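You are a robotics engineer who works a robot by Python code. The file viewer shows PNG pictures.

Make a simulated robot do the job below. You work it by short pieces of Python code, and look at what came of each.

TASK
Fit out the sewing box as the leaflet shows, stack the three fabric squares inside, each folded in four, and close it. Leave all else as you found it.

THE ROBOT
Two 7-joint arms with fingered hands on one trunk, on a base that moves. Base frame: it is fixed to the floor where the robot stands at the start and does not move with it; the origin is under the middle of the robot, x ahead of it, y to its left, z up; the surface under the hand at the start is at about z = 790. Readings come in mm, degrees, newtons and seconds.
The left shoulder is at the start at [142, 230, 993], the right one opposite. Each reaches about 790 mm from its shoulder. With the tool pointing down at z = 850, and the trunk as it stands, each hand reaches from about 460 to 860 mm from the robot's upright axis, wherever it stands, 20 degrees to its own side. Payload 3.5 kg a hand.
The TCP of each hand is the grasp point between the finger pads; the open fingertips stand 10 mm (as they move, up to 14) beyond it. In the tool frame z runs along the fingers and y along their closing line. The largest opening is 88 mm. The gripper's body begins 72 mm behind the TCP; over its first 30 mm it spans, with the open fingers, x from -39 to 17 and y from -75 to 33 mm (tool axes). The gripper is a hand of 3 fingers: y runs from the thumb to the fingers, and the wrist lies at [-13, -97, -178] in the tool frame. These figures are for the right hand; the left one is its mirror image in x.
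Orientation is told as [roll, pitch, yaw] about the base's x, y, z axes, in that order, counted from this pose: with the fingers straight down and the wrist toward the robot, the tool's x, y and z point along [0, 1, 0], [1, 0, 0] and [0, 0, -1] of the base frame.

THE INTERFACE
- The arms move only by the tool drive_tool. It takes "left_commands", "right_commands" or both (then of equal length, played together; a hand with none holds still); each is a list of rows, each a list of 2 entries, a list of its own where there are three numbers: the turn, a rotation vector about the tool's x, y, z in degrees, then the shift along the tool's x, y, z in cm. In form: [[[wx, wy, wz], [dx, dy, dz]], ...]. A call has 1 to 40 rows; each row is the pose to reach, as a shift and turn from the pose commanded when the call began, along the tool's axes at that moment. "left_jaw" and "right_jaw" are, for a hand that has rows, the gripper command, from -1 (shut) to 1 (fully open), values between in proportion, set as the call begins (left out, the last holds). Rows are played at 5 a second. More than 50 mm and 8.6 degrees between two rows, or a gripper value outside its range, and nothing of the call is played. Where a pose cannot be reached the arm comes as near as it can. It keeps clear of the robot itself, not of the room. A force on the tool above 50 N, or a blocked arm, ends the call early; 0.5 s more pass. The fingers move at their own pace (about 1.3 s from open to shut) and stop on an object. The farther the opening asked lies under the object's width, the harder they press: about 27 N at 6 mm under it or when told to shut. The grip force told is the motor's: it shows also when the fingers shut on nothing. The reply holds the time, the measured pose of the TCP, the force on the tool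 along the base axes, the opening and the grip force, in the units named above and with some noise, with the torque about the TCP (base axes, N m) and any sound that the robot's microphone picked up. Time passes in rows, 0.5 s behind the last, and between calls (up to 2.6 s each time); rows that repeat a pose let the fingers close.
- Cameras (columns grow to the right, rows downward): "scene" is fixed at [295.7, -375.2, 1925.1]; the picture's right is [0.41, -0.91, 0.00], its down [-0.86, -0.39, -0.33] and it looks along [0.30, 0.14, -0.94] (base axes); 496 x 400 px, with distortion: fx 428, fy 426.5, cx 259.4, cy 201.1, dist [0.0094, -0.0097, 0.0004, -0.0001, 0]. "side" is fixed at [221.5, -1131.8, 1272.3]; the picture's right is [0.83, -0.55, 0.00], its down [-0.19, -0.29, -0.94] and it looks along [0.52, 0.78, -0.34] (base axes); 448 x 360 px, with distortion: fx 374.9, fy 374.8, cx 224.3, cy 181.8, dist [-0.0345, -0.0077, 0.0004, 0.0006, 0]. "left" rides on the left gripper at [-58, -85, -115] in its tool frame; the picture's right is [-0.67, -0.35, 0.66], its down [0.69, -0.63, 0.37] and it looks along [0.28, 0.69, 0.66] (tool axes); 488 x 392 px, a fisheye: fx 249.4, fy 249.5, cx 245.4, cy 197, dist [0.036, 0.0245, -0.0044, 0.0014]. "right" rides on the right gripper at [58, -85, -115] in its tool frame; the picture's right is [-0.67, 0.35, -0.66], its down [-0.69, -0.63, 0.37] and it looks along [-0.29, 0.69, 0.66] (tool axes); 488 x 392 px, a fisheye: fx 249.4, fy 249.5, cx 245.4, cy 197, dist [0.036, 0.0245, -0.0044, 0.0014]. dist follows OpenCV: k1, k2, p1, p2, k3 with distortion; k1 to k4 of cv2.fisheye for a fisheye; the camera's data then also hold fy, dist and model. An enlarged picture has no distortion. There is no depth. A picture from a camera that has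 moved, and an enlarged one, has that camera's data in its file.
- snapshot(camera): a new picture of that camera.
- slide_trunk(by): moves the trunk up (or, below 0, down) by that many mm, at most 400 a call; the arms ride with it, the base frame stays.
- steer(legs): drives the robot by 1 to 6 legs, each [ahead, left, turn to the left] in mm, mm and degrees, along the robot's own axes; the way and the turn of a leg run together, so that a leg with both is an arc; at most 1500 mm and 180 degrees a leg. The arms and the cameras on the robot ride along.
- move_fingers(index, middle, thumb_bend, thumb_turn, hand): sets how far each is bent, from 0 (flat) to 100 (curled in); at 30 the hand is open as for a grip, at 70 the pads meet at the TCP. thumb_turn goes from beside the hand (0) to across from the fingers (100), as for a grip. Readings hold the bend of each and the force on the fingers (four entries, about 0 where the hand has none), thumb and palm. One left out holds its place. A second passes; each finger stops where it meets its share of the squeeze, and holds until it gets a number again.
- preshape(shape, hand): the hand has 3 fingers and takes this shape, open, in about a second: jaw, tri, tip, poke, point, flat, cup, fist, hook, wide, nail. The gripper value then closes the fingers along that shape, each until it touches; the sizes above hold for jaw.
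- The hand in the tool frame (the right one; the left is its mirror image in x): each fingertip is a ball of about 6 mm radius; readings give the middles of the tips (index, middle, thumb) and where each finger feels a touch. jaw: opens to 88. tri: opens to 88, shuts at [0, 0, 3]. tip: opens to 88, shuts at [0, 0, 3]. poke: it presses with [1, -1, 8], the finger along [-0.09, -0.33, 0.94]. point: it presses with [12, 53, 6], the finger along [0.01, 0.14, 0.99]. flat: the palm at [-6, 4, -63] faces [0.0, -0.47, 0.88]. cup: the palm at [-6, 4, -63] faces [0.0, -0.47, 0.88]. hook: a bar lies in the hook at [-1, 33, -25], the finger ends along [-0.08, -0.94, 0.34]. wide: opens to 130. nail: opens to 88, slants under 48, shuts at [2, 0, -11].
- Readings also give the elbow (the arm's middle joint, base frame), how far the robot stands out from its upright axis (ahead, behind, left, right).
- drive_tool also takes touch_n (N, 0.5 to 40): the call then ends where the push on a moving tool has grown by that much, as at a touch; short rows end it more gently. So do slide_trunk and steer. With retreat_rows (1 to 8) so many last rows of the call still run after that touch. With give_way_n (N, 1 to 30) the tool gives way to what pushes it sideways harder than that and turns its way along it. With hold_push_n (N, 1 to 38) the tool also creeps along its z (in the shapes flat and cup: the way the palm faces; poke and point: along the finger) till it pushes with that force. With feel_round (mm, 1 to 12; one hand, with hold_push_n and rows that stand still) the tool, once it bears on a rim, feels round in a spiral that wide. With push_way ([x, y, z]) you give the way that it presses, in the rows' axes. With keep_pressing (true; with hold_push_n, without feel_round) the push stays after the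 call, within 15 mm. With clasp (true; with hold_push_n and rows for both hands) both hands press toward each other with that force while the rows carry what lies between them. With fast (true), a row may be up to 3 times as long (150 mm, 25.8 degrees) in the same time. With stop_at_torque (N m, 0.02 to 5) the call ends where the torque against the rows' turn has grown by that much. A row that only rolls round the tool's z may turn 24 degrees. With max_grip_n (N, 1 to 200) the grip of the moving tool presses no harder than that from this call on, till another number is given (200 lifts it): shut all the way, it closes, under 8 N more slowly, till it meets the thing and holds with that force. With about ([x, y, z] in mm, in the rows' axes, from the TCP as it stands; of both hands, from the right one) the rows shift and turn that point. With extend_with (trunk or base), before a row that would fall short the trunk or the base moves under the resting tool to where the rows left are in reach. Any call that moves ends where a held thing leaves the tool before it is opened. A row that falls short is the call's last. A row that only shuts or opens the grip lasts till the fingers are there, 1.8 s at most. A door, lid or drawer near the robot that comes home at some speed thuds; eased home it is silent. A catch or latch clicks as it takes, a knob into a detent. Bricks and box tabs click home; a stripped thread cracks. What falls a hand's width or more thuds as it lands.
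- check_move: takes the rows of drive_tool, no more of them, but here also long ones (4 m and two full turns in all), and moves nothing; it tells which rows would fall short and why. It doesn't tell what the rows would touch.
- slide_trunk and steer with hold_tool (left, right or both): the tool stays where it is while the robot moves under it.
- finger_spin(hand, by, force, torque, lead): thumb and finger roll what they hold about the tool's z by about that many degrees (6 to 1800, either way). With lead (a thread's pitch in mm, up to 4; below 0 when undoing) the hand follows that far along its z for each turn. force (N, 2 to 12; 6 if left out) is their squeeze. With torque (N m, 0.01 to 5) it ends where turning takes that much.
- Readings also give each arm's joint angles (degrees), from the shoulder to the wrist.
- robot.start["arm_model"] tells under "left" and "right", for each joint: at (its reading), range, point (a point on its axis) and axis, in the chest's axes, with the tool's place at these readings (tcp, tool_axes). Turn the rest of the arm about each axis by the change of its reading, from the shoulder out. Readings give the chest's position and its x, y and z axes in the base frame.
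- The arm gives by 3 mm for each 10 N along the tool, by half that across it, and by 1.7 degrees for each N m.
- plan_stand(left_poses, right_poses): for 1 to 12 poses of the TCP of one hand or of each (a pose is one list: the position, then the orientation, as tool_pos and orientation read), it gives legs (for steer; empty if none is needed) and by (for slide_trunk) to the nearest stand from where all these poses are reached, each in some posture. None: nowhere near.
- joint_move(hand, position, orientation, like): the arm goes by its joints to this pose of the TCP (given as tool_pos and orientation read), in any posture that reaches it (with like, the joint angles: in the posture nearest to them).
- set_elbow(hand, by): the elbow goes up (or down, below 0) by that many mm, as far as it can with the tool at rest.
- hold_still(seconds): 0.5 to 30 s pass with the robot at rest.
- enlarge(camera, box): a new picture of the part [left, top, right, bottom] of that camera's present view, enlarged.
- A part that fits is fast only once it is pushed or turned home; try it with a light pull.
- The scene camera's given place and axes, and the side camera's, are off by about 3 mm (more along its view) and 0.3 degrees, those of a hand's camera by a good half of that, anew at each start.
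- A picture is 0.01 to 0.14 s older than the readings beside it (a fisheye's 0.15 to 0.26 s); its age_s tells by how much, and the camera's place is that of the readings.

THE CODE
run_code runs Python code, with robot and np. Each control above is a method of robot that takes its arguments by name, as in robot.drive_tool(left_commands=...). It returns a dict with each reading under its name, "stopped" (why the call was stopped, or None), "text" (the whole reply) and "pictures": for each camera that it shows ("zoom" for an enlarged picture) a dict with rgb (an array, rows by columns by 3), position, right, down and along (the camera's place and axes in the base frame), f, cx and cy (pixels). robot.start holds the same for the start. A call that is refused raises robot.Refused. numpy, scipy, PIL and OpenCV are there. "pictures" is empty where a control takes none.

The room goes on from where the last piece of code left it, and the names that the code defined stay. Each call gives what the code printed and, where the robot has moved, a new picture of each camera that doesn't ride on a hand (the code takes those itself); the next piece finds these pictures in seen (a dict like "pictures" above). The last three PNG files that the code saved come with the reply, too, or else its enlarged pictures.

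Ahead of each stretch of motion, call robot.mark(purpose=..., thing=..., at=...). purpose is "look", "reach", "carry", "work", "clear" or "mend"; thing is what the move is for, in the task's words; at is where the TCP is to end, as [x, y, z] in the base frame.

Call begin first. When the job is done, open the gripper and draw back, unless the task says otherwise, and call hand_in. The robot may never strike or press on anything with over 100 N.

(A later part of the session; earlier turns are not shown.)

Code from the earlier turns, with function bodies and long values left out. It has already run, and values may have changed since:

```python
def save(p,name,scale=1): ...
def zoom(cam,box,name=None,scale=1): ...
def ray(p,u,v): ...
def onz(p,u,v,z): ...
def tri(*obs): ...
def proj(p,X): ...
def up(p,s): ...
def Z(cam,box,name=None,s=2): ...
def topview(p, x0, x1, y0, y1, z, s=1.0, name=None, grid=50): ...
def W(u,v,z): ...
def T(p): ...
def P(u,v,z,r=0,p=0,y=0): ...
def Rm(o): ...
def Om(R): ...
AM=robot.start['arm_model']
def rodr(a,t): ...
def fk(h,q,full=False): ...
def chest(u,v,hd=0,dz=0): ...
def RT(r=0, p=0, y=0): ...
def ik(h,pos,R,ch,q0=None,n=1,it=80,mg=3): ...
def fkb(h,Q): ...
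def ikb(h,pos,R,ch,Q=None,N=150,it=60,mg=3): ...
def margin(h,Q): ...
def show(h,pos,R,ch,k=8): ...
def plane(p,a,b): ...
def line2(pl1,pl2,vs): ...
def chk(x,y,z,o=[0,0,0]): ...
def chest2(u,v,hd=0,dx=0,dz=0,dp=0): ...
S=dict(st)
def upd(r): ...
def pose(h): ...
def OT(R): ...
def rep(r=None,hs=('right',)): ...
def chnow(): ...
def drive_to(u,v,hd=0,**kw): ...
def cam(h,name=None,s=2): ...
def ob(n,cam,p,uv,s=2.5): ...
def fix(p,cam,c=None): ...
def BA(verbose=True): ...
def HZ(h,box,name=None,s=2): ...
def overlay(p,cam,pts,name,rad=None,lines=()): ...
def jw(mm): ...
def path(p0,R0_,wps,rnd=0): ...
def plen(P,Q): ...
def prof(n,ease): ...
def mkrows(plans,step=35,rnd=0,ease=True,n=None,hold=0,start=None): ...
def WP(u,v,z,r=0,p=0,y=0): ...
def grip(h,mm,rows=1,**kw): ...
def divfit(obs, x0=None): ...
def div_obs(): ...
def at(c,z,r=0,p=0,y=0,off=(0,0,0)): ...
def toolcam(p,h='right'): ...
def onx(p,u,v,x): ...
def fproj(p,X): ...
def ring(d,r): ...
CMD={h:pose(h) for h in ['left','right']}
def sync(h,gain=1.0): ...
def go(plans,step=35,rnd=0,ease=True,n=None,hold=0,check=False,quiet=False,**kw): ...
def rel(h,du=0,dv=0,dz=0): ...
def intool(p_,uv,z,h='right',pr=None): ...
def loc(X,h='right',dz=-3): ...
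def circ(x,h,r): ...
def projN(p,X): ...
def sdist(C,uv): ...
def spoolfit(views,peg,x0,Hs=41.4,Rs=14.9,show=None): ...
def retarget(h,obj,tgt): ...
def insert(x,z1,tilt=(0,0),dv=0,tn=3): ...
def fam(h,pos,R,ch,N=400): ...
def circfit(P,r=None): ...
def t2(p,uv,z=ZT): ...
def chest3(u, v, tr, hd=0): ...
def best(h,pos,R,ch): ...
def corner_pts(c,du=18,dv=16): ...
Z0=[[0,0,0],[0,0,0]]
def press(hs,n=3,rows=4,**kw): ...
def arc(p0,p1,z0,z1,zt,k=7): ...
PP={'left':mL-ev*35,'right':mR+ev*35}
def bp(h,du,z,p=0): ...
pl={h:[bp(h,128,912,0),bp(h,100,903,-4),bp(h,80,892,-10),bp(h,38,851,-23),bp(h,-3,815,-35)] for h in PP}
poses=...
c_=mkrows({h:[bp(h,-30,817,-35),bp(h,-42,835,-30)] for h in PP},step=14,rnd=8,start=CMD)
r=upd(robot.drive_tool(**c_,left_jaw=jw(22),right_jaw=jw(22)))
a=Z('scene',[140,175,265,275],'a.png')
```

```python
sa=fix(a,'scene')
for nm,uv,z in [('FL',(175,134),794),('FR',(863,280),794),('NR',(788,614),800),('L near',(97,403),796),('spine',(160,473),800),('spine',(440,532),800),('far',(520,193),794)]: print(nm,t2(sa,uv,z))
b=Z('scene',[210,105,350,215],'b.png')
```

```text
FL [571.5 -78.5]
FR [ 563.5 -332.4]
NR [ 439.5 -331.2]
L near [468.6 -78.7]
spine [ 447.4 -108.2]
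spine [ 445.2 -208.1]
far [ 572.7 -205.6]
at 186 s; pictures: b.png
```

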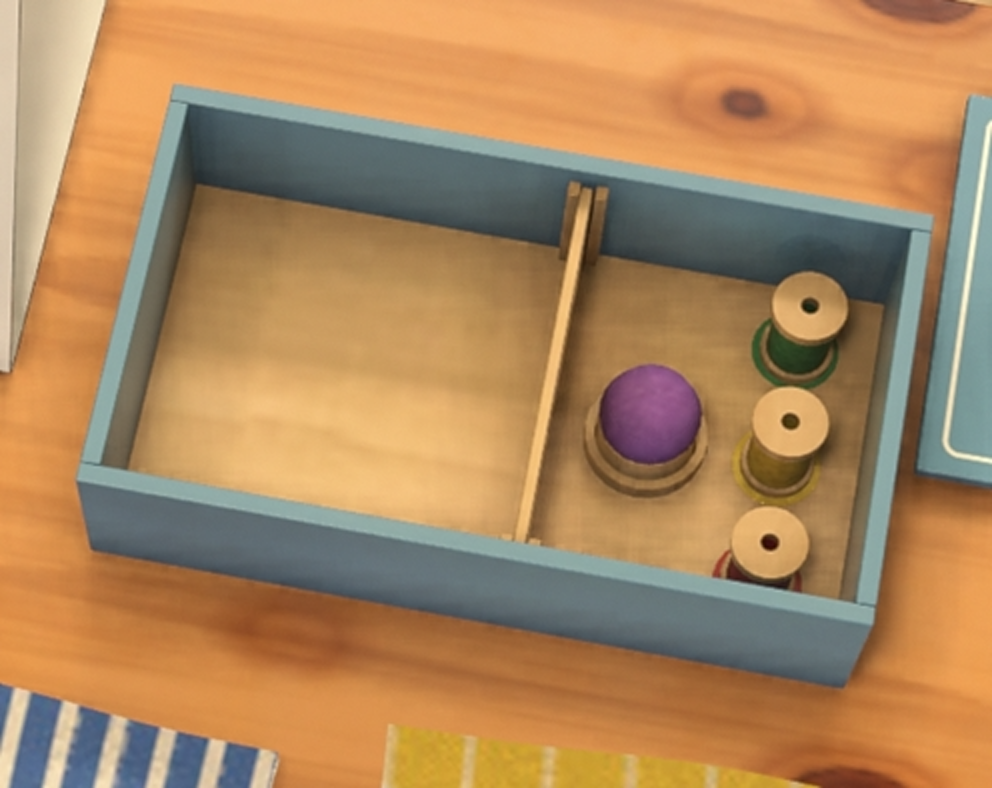

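```python
sb=fix(b,'scene')
for nm,uv in [('FL',(174,85)),('FR',(934,216)),('NR',(873,622)),('NL',(78,478)),('div far',(586,189)),('div near',(521,540))]: print(nm,t2(sb,uv,862 if 'div' not in nm else 852))
print([ (k,T(S[k])) for k in S if 'elbow' in k]);print([(k,S[k]) for k in S if 'stands' in k or 'trunk' in k])
```

```text
FL [ 810.3 -242.5]
FR [ 808.4 -548.4]
NR [ 634.4 -547.2]
NL [ 636.1 -241.9]
div far [ 800.3 -411.8]
div near [ 646.6 -411.9]
[('left_elbow', array([303.6, 195.5, 968.9])), ('right_elbow', array([ 132.3, -563.3, 1000.1]))]
[('trunk travel left (down, up)', [-172.0, 283.0]), ('stands out', [521.0, 264.0, 318.0, 567.0])]
at 186 s; pictures: none, as the robot has not moved
```

```python
BC=(505.5,-205.2);ybc=89
robot.mark(purpose="reach",thing="blue fabric square (second fold)",at=W(*BC,801).tolist())
r=drive_to(30,-55.6);sync('left');sync('right');rep(r,('left','right'))
pl={'right':[rel('right',0,10,25),WP(*BC,850,0,0,ybc-15),WP(*BC,818,0,0,ybc)],
    'left':[rel('left',0,25,40),WP(480,150,930,0,-15,0),WP(450,330,930,0,-10,10)]}
t=go(pl,step=35,rnd=25,check=True)
```

```text
base [ 29.2 -55.8   0. ] 13.0
left T [ 520.5 -106.1  835. ] o [ -0.  -30.2  -1.6] F [ 0.1 -0.2  0.3] w 21.4 g 0.1 q [  76.   22.  -82.  112.   43. -129.  144.]
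right T [ 515.2 -294.2  834.1] o [  0.1 -30.   -1.7] F [ 0.1 -0.   0.4] w 22.3 g 0.1 q [ 40.  73. -56. 138.  15. -86. 117.]
t 187.4 stopped: None
17 rows: left hand would fall short: row 9, 10, 11, 12, 13, 14, 15, 16, 17 (row 9: joint 4 at its end (1 is at the shoulder); short by 17.0 mm and 1.0 degrees; another posture of the arm reaches the last pose; with extend_with the robot looks for a place from which the rows are in reach)
left fingertips at the last pose, as now bent (base frame): [[381.0, 426.0, 929.0], [375.0, 440.0, 929.0], [347.0, 417.0, 923.0]]
right fingertips at the last pose, as now bent (base frame): [[531.0, -69.0, 814.0], [546.0, -65.0, 814.0], [543.0, -102.0, 816.0]]
at 187 s; pictures: scene, side
```

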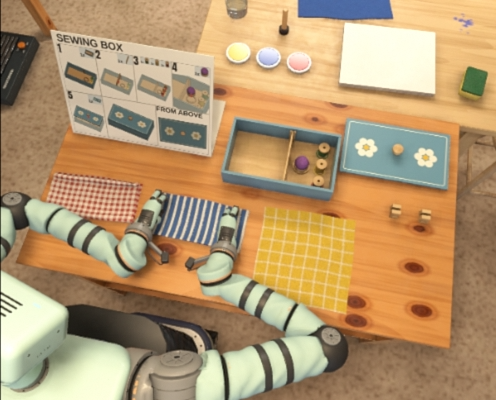

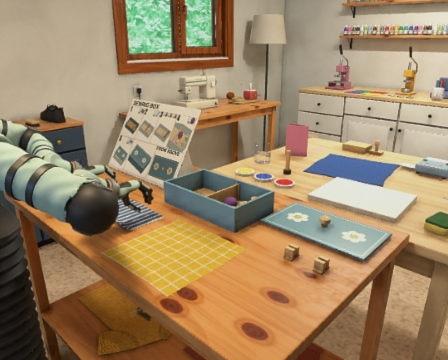

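```python
ch=chnow()
for p in [WP(560,150,900,0,-10,0),WP(540,320,900,0,-10,10),WP(520,320,880,0,-10,10)]:
    en,Q,el=ikb('left',*p,ch,Q=np.array([S['left_joint angles']]));print(en.round(1),Q.round(),T(el[0]).round())
print(T(onz(seen['side'],15,265,0)),T(onz(seen['side'],45,245,0)))
pl['left']=[rel('left',10,25,35),WP(565,150,895,0,-10,0),WP(540,320,895,0,-10,10)]
t=go(pl,step=35,rnd=25,check=True)
```

```text
[0.2] [[ 79.  76. -71. 128.  63. -82. 107.]] [ 311.  418. 1106.]
[0.] [[ 71. 102. -73. 126.  57. -56.  94.]] [ 194.  467. 1159.]
[0.3] [[ 68. 104. -74. 129.  50. -55. 100.]] [ 186.  468. 1159.]
[ 519.7 1141.9    0. ] [ 748.3 1255.     0. ]
17 rows: every row is in reach
at 187 s; pictures: scene, side
```

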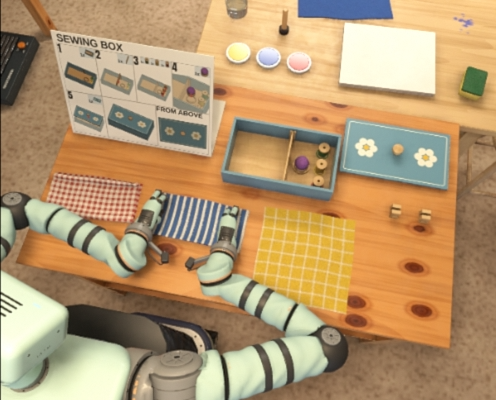

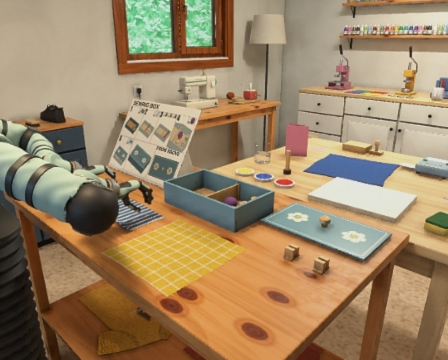

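```python
r=go(pl,step=35,rnd=25,right_jaw=jw(40),left_jaw=jw(34))
print(S['right_fingertips'])
a=HZ('right',[40,90,360,380],'a.png')
c=Z('scene',[140,175,265,275],'c.png')
```

```text
right T [ 506.2 -205.9  816.4] o [ 0.1 -0.2 89. ] F [ 0.1 -0.   1.1] w 38.4 g 0.0 q [ 80.  69. -80. 106. 127. -51. -36.]
left T [540.6 319.4 894.5] o [-0.2 -9.9 10.1] F [ 0.1  0.1 -0.1] w 32.9 g 0.1 q [ 67. 102. -69. 126.  57. -56.  95.]
t 192.0 stopped: None
  | left joints allow a turn about the tool's z of: [20.0, -60.0]
  | right joints allow a turn about the tool's z of: [20.0, -220.0]
[[5.7, 25.9, 4.6], [-10.0, 26.0, 3.9], [-0.7, -25.9, 1.6]]
at 192 s; pictures: scene, side, a.png, c.png
```

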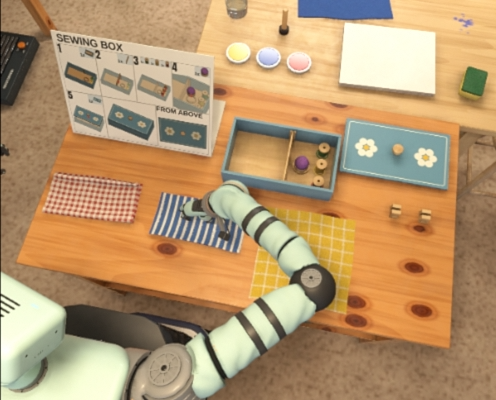

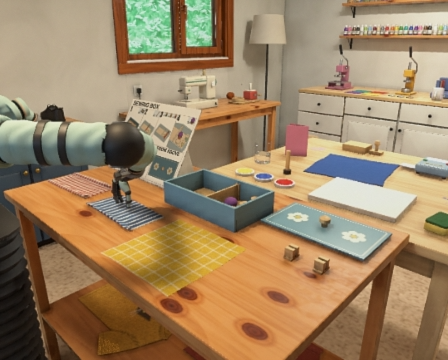

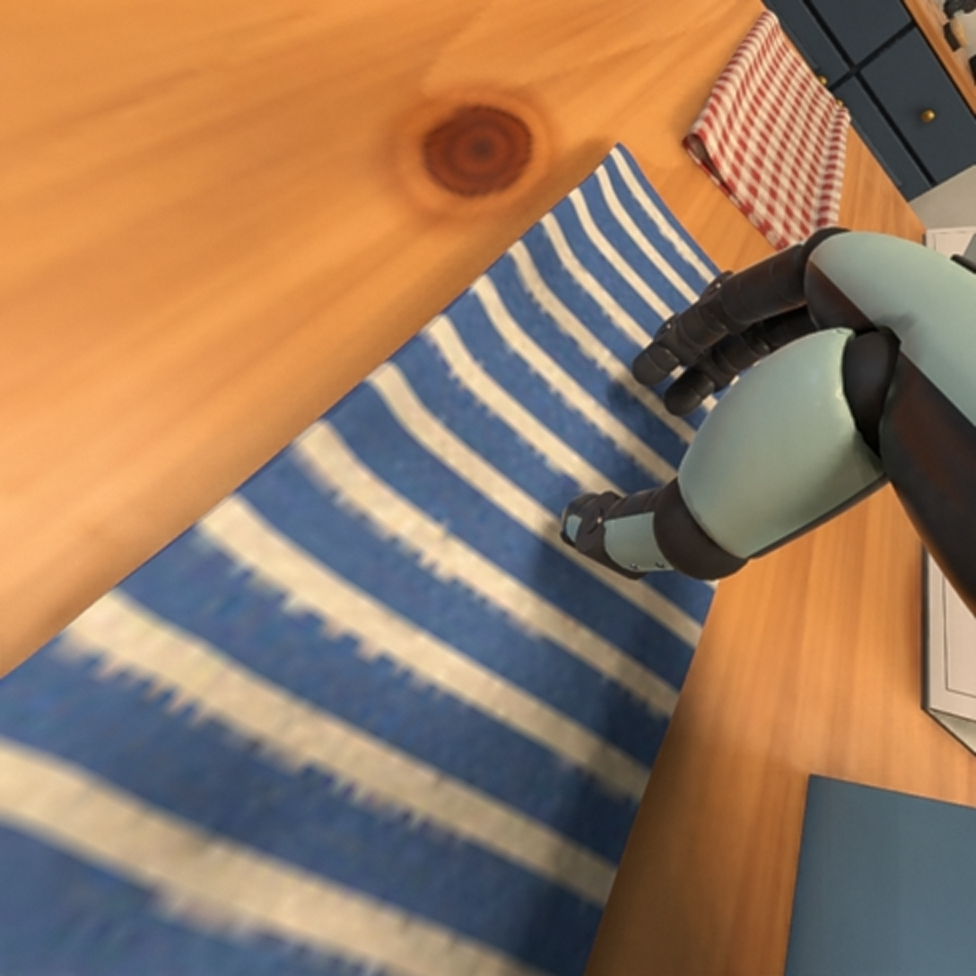

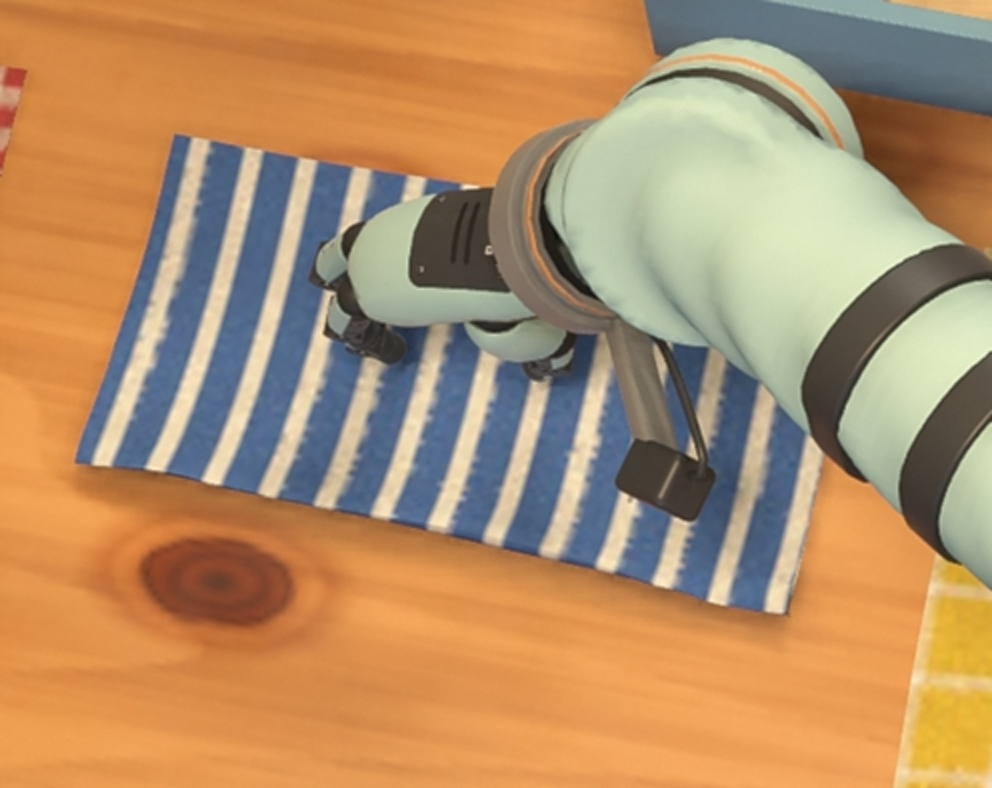

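```python
r=go({'right':[WP(*BC,803,0,0,ybc)]},n=3)
r=press(['right'],4,3)
r=press(['right'],4,8,right_jaw=-1,max_grip_n=8)
a=HZ('right',[60,110,340,360],'a.png')
b=Z('side',[75,170,175,245],'b.png')
c=Z('scene',[140,175,265,275],'c.png')
```

```text
right T [ 505.6 -204.9  803.9] o [ 0.1 -0.2 88.8] F [-0.6 -0.2  0.3] w 38.4 g 0.0 q [ 79.  68. -81. 105. 126. -50. -37.]
t 193.0 stopped: None
  | right joints allow a turn about the tool's z of: [20.0, -220.0]
right T [ 506.  -205.2  800.4] o [ 0.1 -0.3 89. ] F [-0.4 -0.2  3.7] w 39.9 g 0.0 q [ 78.  67. -80. 104. 126. -50. -38.]
t 194.1 stopped: None
  | right joints allow a turn about the tool's z of: [20.0, -220.0]
right [[5.7, 25.9, 4.6], [-8.8, 26.5, 3.2], [-0.7, -25.9, 1.6]] [0.1, 0.0, 0.0, 0.1, 0.0, 0.1]
right T [ 505.9 -205.6  801.8] o [ 0.1 -0.1 89. ] F [-0.4  1.4  4.5] w 0.0 g 7.4 q [ 78.  67. -81. 104. 126. -50. -37.]
t 196.2 stopped: None
  | right joints allow a turn about the tool's z of: [20.0, -220.0]
right [[6.0, 0.8, 2.4], [-10.1, 1.1, 3.7], [-0.4, -9.5, 4.3]] [0.0, 0.0, 0.0, 0.0, 0.0, 0.0]
at 197 s; pictures: scene, side, a.png, b.png, c.png
```

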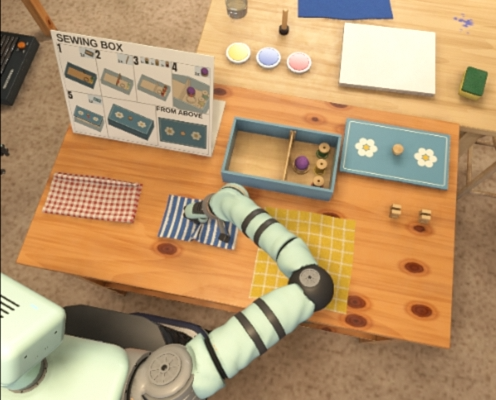

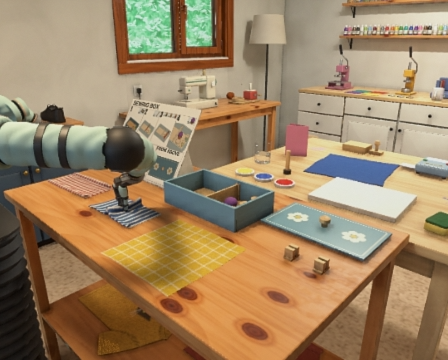

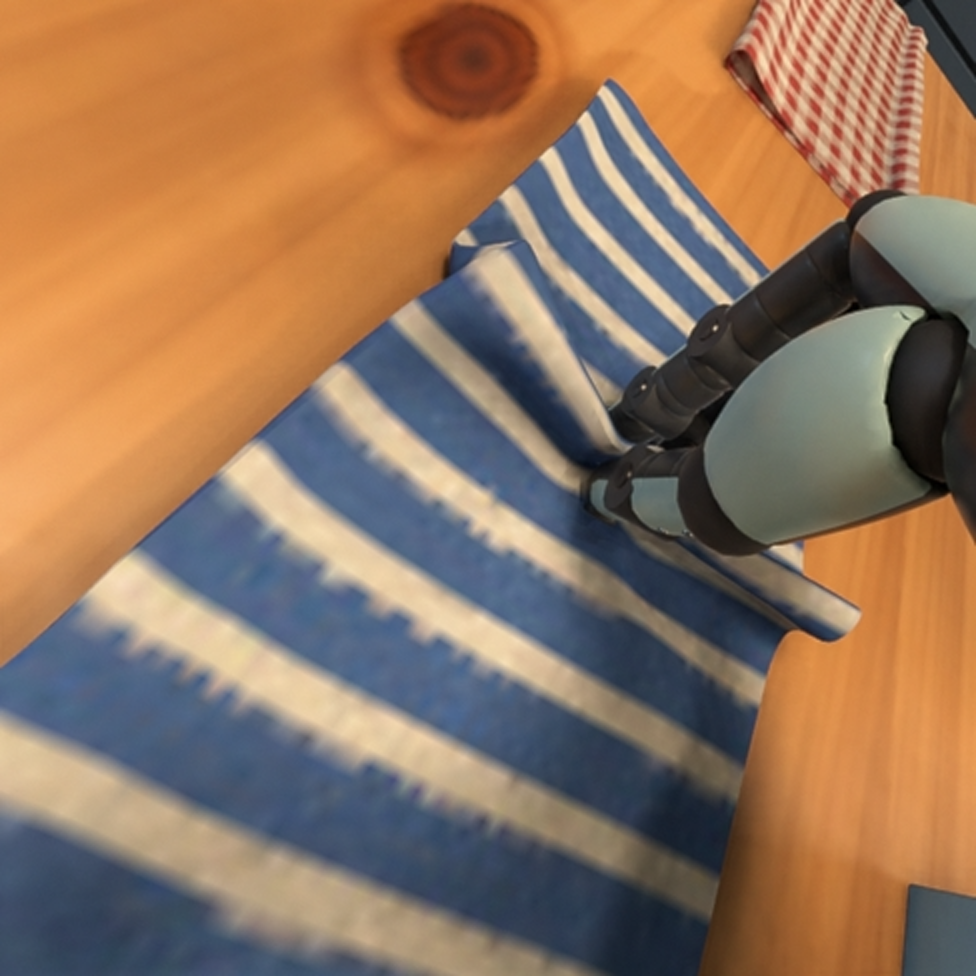

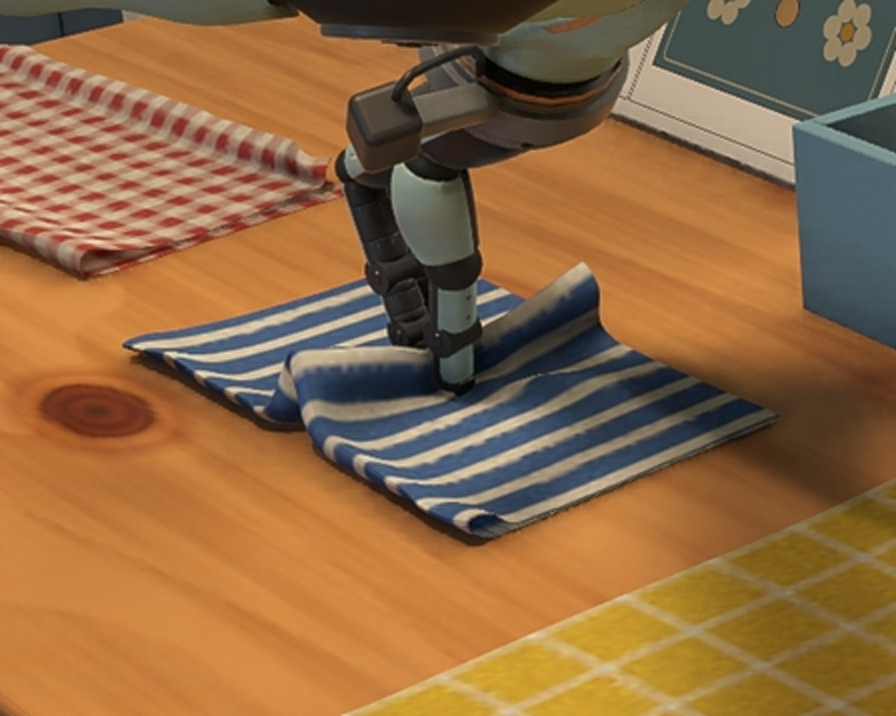

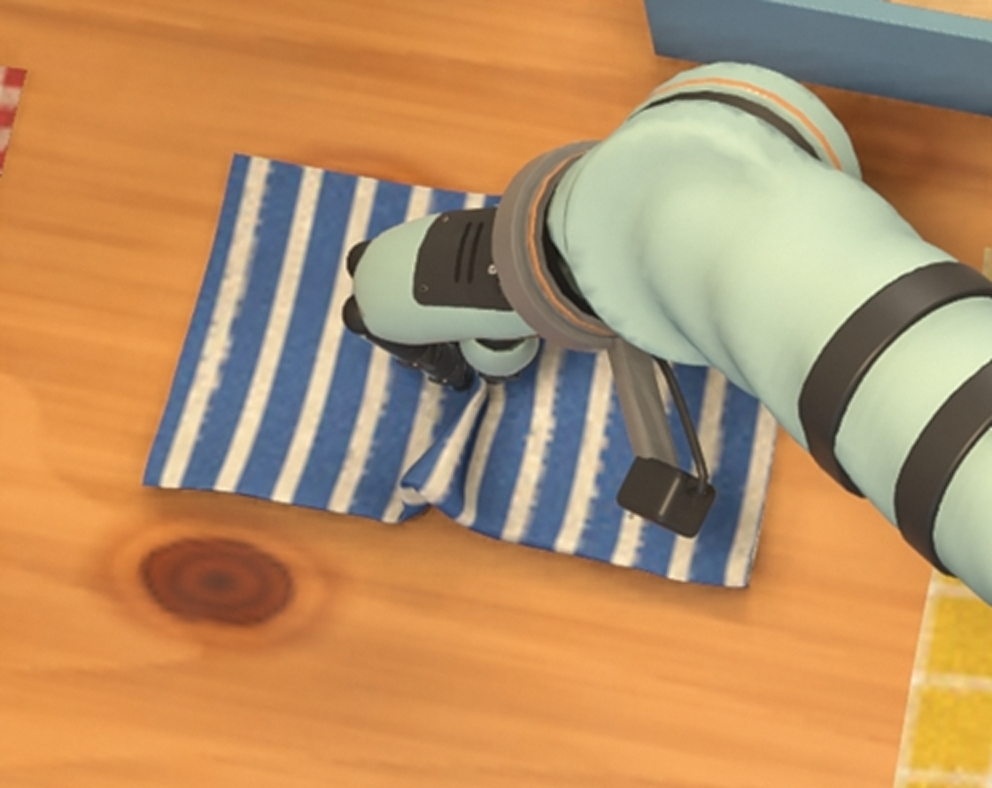

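```python
robot.mark(purpose="work",thing="blue fabric square (second fold)",at=W(*BC,940).tolist())
r=go({'right':[WP(*BC,940,0,0,ybc)]},step=16)
print(S['right_fingertips'])
a=HZ('right',[60,110,340,360],'a.png')
b=Z('side',[70,130,190,230],'b.png')
c=Z('scene',[140,165,265,265],'c.png')
```

```text
right T [ 505.2 -205.6  938.5] o [ 0.1 -0.1 89. ] F [0.8 1.2 0.2] w 0.0 g 8.1 q [ 93.  75. -76. 110. 140. -64. -27.]
t 199.2 stopped: None
  | right joints allow a turn about the tool's z of: [180.0, -50.0]
[[3.8, 1.5, 4.0], [-8.7, 2.9, 3.2], [-1.1, -7.9, 3.3]]
at 200 s; pictures: scene, side, a.png, b.png, c.png
```

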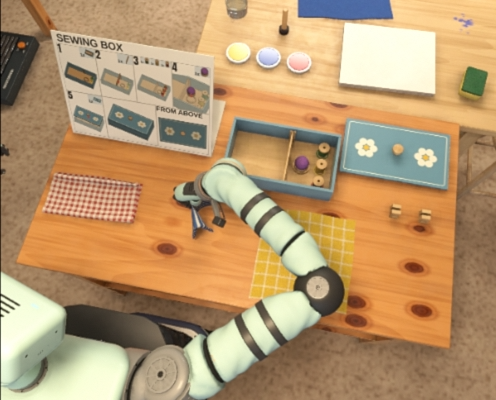

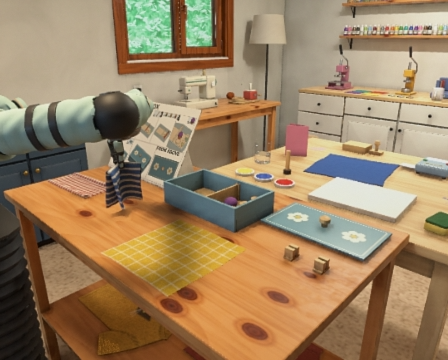

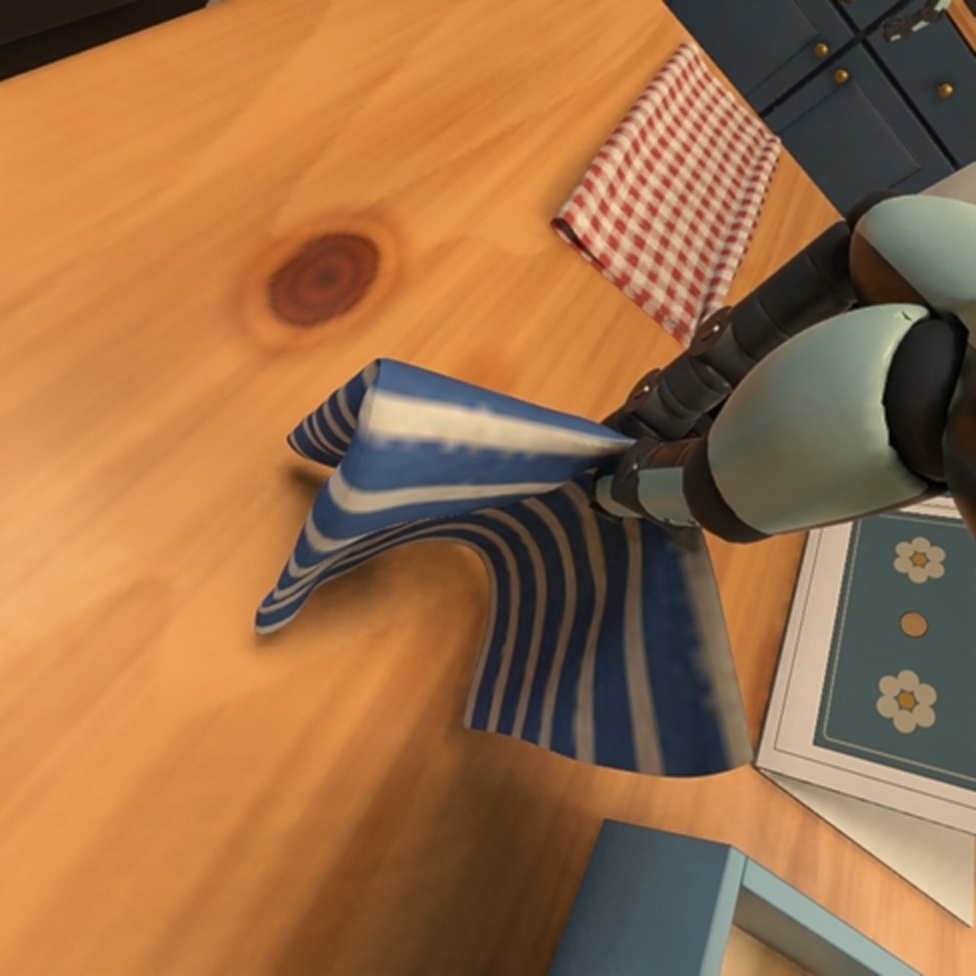

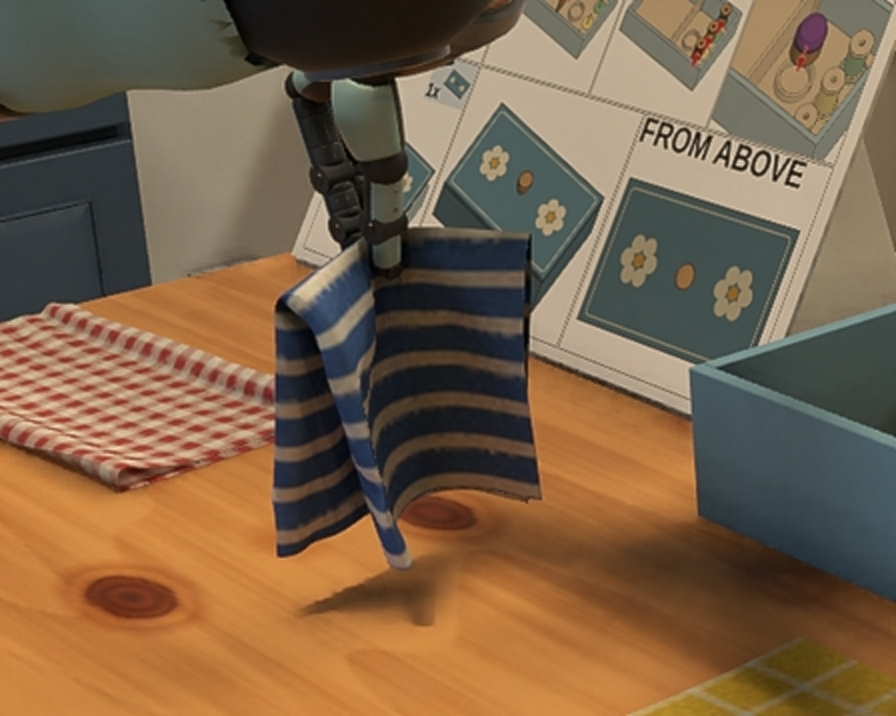

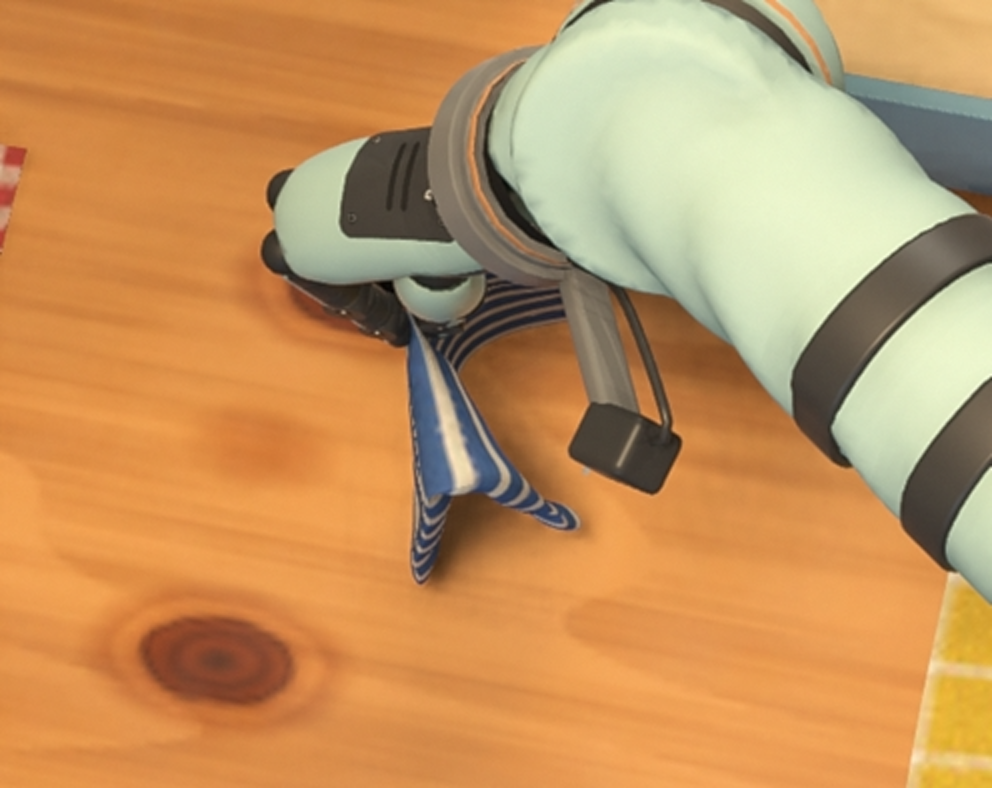

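```python
ha=fix(a,'right');sb=fix(b,'side');sc=fix(c,'scene')
p0,R0=pose('right')
for nm,o in {'thumb half spine corner':[(sb,400,567),(ha,260,632),(sc,577,526)],'thumb half free corner':[(sb,541,498),(ha,467,726)],'finger half spine corner':[(sb,280,556),(ha,289,440),(sc,420,582)],'top spine end':[(sb,280,302),(ha,378,360),(sc,430,495)],'top free end':[(sb,528,235),(ha,752,765)],'mid bottom':[(sb,410,500),(ha,460,542)]}.items():
    x,e=tri(*o);print(nm,T(x),'tool',(R0.T@(x-p0)).round(),np.round(e,1))
```

```text
thumb half spine corner [ 479.1 -250.8  820.5] tool [ 25. -46. 118.] [2.1 2.8 0.8]
thumb half free corner [ 549.7 -245.5  827.3] tool [-45. -39. 111.] [0.2 0.2]
finger half spine corner [ 449.9 -203.7  819.8] tool [ 55.   1. 119.] [0.5 1.3 0.9]
top spine end [ 451.3 -223.9  935.1] tool [ 54. -19.   3.] [0.6 0.3 0.7]
top free end [ 554.6 -246.5  945.1] tool [-50. -40.  -7.] [1.1 1.1]
mid bottom [ 515.1 -199.9  824.1] tool [-10.   6. 114.] [0.7 0.7]
at 200 s; pictures: none, as the robot has not moved
```

```python
vb=-327;yl=6
car=[WP(540,-235,990,0,0,60),WP(640,-305,1003,0,0,20),WP(703,vb,1000,0,0,yl),WP(700,vb,955,0,0,yl),WP(655,vb,924,0,4,yl)]
lay=[WP(655,vb,912,0,5,yl),WP(678,vb,902,0,8,yl),WP(715,vb,868,0,12,yl),WP(748,vb,832,0,14,yl)]
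ch=chnow();Q=np.array([S['right_joint angles']])
for p in car+lay:
    en,Q,el=ikb('right',*p,ch,Q=Q);print(T(p[0]).round(),en.round(1),Q.round(),T(el[0]).round())
t=go({'right':car+lay},step=30,rnd=15,check=True)
```

```text
[ 540. -235.  990.] [103.7] [[  97.   68.  -76.   78.  161. -109.  -79.]] [ 369. -463. 1049.]
[ 640. -305. 1003.] [13.5] [[ 104.   33.  -41.    5.  161. -161.  -46.]] [ 423. -321. 1151.]
[ 703. -327. 1000.] [62.5] [[ 105.   34.  -53.    5.  161. -148.  -50.]] [ 397. -423. 1109.]
[ 700. -327.  955.] [45.2] [[ 102.   31.  -58.    5.  161. -141.  -60.]] [ 404. -410. 1101.]
[ 655. -327.  924.] [13.3] [[  94.   38.  -55.   15.  161. -139.  -52.]] [ 426. -332. 1107.]
[ 655. -327.  912.] [12.4] [[  91.   40.  -55.   20.  161. -136.  -52.]] [ 426. -333. 1099.]
[ 678. -327.  902.] [138.2] [[  94.   34.  -58.   18.  161. -138.  -56.]] [ 428. -270. 1111.]
[ 715. -327.  868.] [231.1] [[  95.   28.  -56.   22.  155. -138.  -64.]] [ 424. -232. 1108.]
[ 748. -327.  832.] [280.2] [[  97.   26.  -20.   18.  103. -119.  -79.]] [ 422. -264. 1163.]
32 rows: right hand would fall short: row 10, 11, 12, 13, 14, 15, 16, 17, 18, 19, 20, 21, 22, 23, 24, 25, 26, 27, 28, 29, 30, 31, 32 (row 10: joint 5 at its end (1 is at the shoulder); short by 7.0 mm and 8.0 degrees; no clear posture reaches the last pose from here; it does with the base 100.0 mm ahead and 0.0 to the left and the trunk moved by -150.0; with extend_with the robot looks for a place from which the rows are in reach)
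right fingertips at the last pose, as now bent (base frame): [[798.0, -148.0, 830.0], [808.0, -140.0, 827.0], [807.0, -154.0, 827.0]]
at 200 s; pictures: scene, side
```

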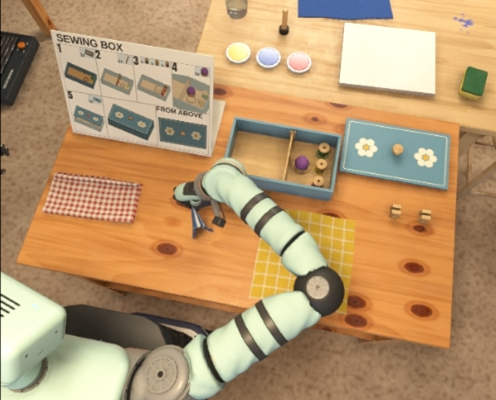

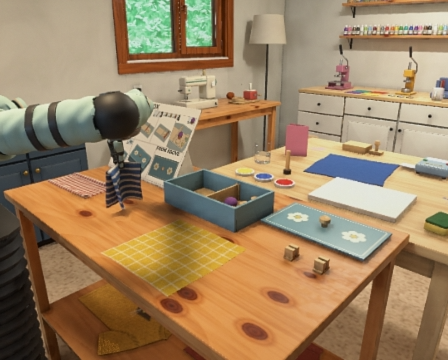

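```python
print(AM['right']['range'])
for tr in (95,60,30):
    ch=chnow() if tr==95 else chest3(29.2,-55.8,tr)
    print('trunk',tr,T(ch[0]).round())
    for (u,z) in [(703,1000),(655,920),(715,868),(750,832)]:
        print(u,z,[(p,best('right',*WP(u,vb,z,0,p,yl),ch)) for p in (-20,-10,-5,0,5,10,15)])
```

```text
[[-66.0, 170.0], [-23.0, 147.0], [-147.0, 147.0], [2.0, 144.0], [-164.0, 164.0], [-164.0, 164.0], [-172.0, 172.0]]
trunk 95 [  68.  -56. 1091.]
703 1000 [(-20, 30), (-10, -1), (-5, -1), (0, -1), (5, -1), (10, -1), (15, -1)]
655 920 [(-20, 38), (-10, 27), (-5, 21), (0, 17), (5, -1), (10, -1), (15, -1)]
715 868 [(-20, 20), (-10, -1), (-5, -1), (0, -1), (5, -1), (10, -1), (15, -1)]
750 832 [(-20, -1), (-10, -1), (-5, -1), (0, -1), (5, -1), (10, -1), (15, -1)]
trunk 60 [  80.  -57. 1055.]
703 1000 [(-20, 23), (-10, -1), (-5, -1), (0, -1), (5, -1), (10, -1), (15, -1)]
655 920 [(-20, 32), (-10, 22), (-5, 16), (0, 13), (5, 8), (10, -1), (15, -1)]
715 868 [(-20, 36), (-10, -1), (-5, -1), (0, -1), (5, -1), (10, -1), (15, -1)]
750 832 [(-20, -1), (-10, -1), (-5, -1), (0, -1), (5, -1), (10, -1), (15, -1)]
trunk 30 [  98.  -57. 1017.]
703 1000 [(-20, 21), (-10, -1), (-5, -1), (0, -1), (5, -1), (10, -1), (15, -1)]
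655 920 [(-20, 25), (-10, 15), (-5, 9), (0, 3), (5, -1), (10, -1), (15, -1)]
715 868 [(-20, 34), (-10, 25), (-5, -1), (0, -1), (5, -1), (10, -1), (15, -1)]
750 832 [(-20, 19), (-10, -1), (-5, -1), (0, -1), (5, -1), (10, -1), (15, -1)]
at 200 s; pictures: none, as the robot has not moved
```

```python
R0=np.array([[0.,1,0],[1,0,0],[0,0,-1]])
print(OT(pose('right')[1]),OT(CMD['right'][1]),OT(CMD['left'][1]))
for tr in (95,60,30):
    ch=chnow() if tr==95 else chest3(29.2,-55.8,tr)
    print('trunk',tr,T(ch[0]).round())
    for (u,z) in [(703,1000),(655,920),(715,868),(750,832)]:
        print(u,z,[(p,best('right',*WP(u,vb,z,0,p,yl),ch)) for p in (-20,-10,-5,0,5,10,15)])
```

```text
[ 0.1 -0.1 89. ] [ 0. -0. 89.] [ -0.1 -10.   10. ]
trunk 95 [  68.  -56. 1091.]
703 1000 [(-20, 49), (-10, 56), (-5, 61), (0, 66), (5, 62), (10, 56), (15, 52)]
655 920 [(-20, 36), (-10, 42), (-5, 46), (0, 50), (5, 54), (10, 59), (15, 59)]
715 868 [(-20, 55), (-10, 61), (-5, 64), (0, 69), (5, 67), (10, 60), (15, 53)]
750 832 [(-20, 68), (-10, 67), (-5, 62), (0, 56), (5, 49), (10, 39), (15, 24)]
trunk 60 [  80.  -57. 1055.]
703 1000 [(-20, 46), (-10, 54), (-5, 59), (0, 61), (5, 55), (10, 50), (15, 44)]
655 920 [(-20, 32), (-10, 39), (-5, 42), (0, 46), (5, 51), (10, 55), (15, 53)]
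715 868 [(-20, 49), (-10, 55), (-5, 60), (0, 64), (5, 69), (10, 66), (15, 59)]
750 832 [(-20, 61), (-10, 68), (-5, 70), (0, 64), (5, 58), (10, 50), (15, 40)]
trunk 30 [  98.  -57. 1017.]
703 1000 [(-20, 43), (-10, 52), (-5, 57), (0, 57), (5, 52), (10, 47), (15, 42)]
655 920 [(-20, 28), (-10, 35), (-5, 39), (0, 43), (5, 47), (10, 51), (15, 49)]
715 868 [(-20, 42), (-10, 49), (-5, 53), (0, 58), (5, 63), (10, 61), (15, 56)]
750 832 [(-20, 53), (-10, 60), (-5, 64), (0, 69), (5, 66), (10, 59), (15, 52)]
at 200 s; pictures: none, as the robot has not moved
```

```python
car=[WP(540,-235,985,0,0,58),WP(640,-305,1003,0,0,20),WP(703,vb,1000,0,0,yl),WP(700,vb,955,0,0,yl),WP(655,vb,924,0,4,yl)]
lay=[WP(655,vb,912,0,5,yl),WP(678,vb,902,0,8,yl),WP(715,vb,868,0,11,yl),WP(748,vb,832,0,12,yl)]
for p in car+lay: print(T(p[0]).round(),OT(p[1]))
t=go({'right':car+lay},step=30,rnd=15,check=True)
```

```text
[ 540. -235.  985.] [ 0.  0. 58.]
[ 640. -305. 1003.] [ 0.  0. 20.]
[ 703. -327. 1000.] [0. 0. 6.]
[ 700. -327.  955.] [0. 0. 6.]
[ 655. -327.  924.] [0. 4. 6.]
[ 655. -327.  912.] [0. 5. 6.]
[ 678. -327.  902.] [0. 8. 6.]
[ 715. -327.  868.] [ 0. 11.  6.]
[ 748. -327.  832.] [ 0. 12.  6.]
25 rows: every row is in reach
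at 200 s; pictures: scene, side
```

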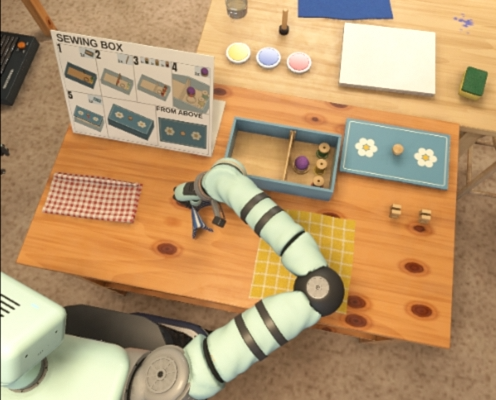

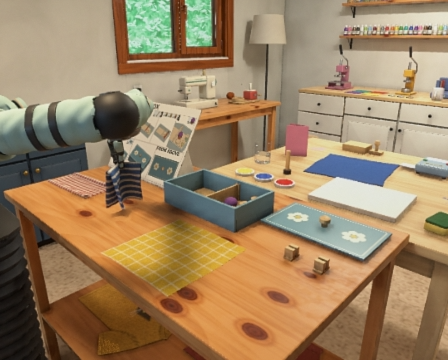

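```python
robot.mark(purpose="carry",thing="blue fabric square",at=lay[-1][0].tolist())
r=go({'right':car},step=25,rnd=15)
def look3(hb=[40,110,360,392],sb_=[140,120,260,230],cb=[205,105,325,215]):
    global a,b,c
    a=HZ('right',hb,'a.png');b=Z('side',sb_,'b.png');c=Z('scene',cb,'c.png')
look3()
```

```text
right T [ 654.4 -326.5  922. ] o [-0.3  3.9  6. ] F [ 0.4 -0.2 -1. ] w 0.0 g 8.5 q [105.  73. -97.  94.  97. -57.  59.]
t 205.8 stopped: None
  | right joints allow a turn about the tool's z of: [110.0, -90.0]
at 206 s; pictures: scene, side, a.png, b.png, c.png
```

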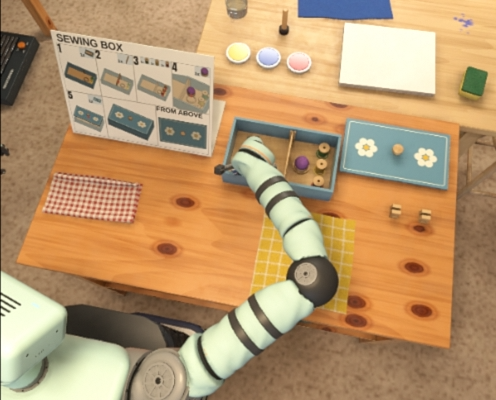

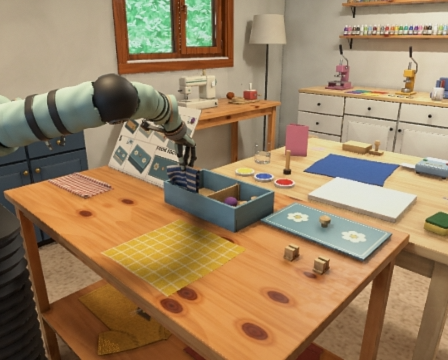

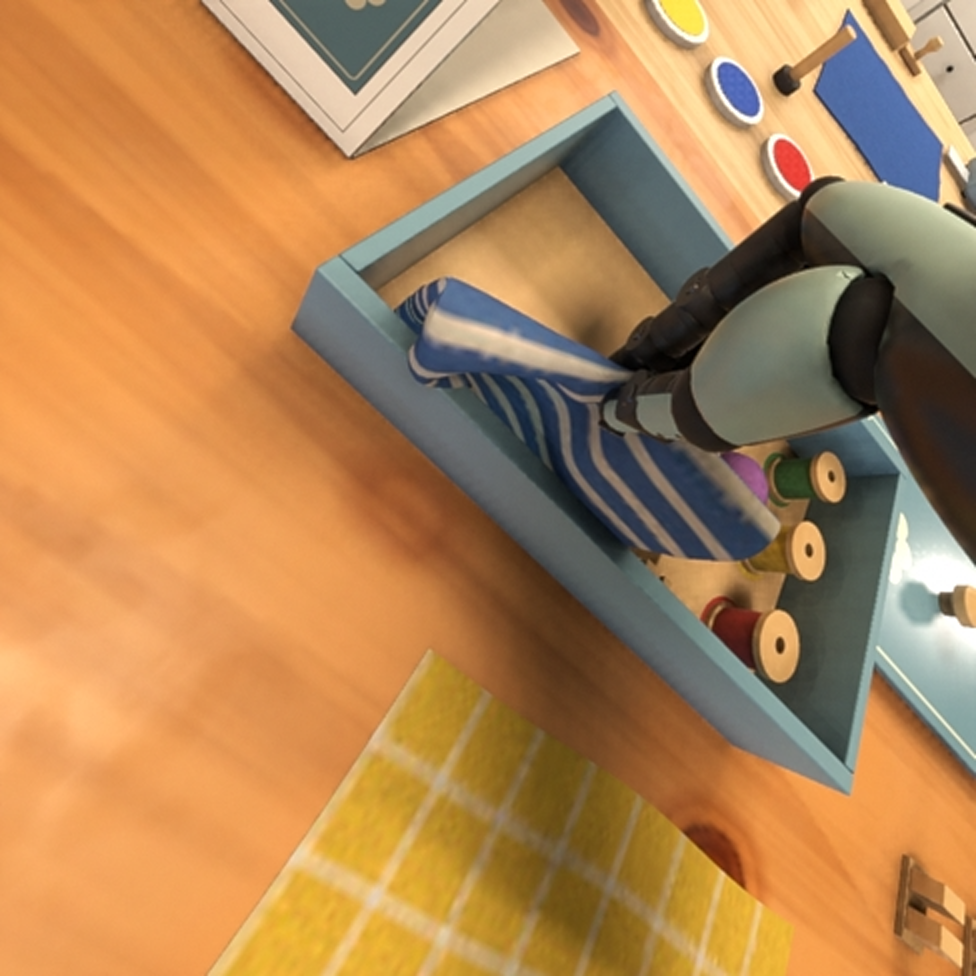

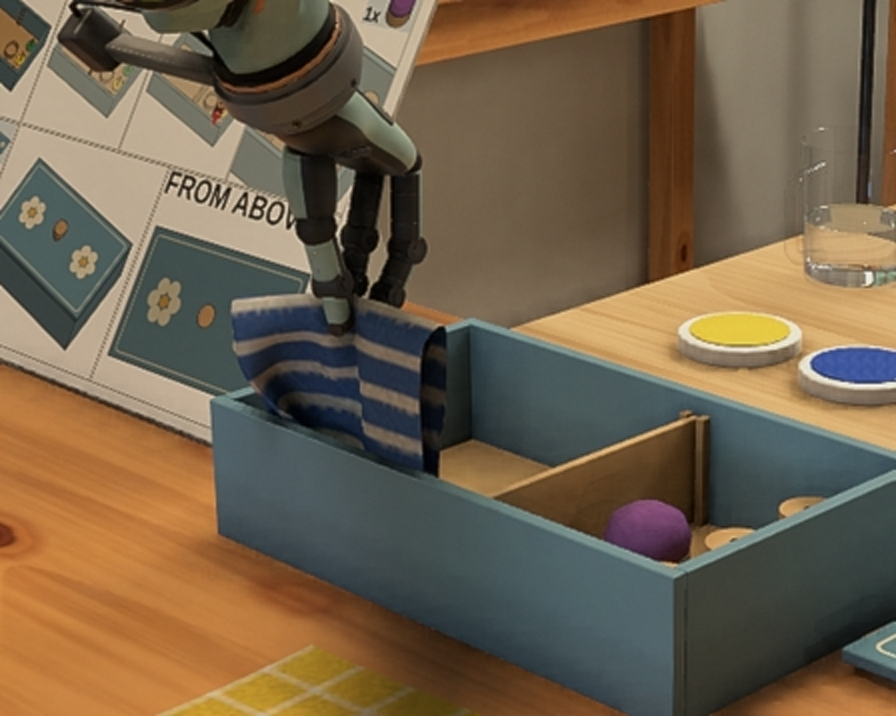

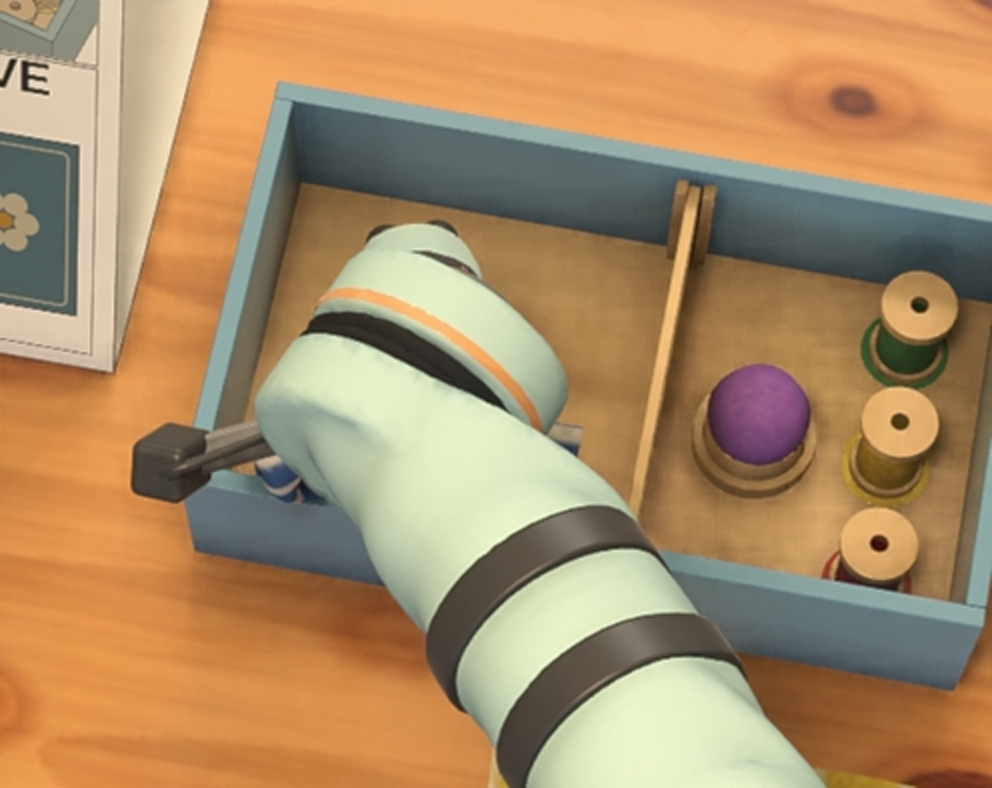

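```python
ha=fix(a,'right');sb=fix(b,'side');sc=fix(c,'scene')
for z in (803,815,860,925): print(z,t2(sc,(583,427),z),t2(sc,(258,460),z),t2(ha,(395,312),z))
for nm,o in {'top spine end':[(sb,233,299),(ha,440,280)],'top free end':[(sb,440,327),(ha,780,527)],'x':[(sb,440,327),(sc,583,427)]}.items():
    x,e=tri(*o);print(nm,T(x),np.round(e,1))
a=HZ('right',[140,170,300,290],'a.png')
```

```text
803 [ 712.2 -384.7] [ 673.8 -259.5] [ 666.  -264.1]
815 [ 706.8 -385.2] [ 668.7 -261.4] [ 661.4 -264.9]
860 [ 686.3 -387.1] [ 649.8 -268.3] [ 644.3 -267.9]
925 [ 656.7 -389.9] [ 622.4 -278.3] [ 619.5 -272.3]
top spine end [ 631.4 -271.7  922.6] [1.7 1.7]
top free end [ 652.7 -390.1  930.3] [0.6 0.6]
x [ 653.8 -389.6  929.8] [0.9 0.9]
at 206 s; pictures: a.png
```

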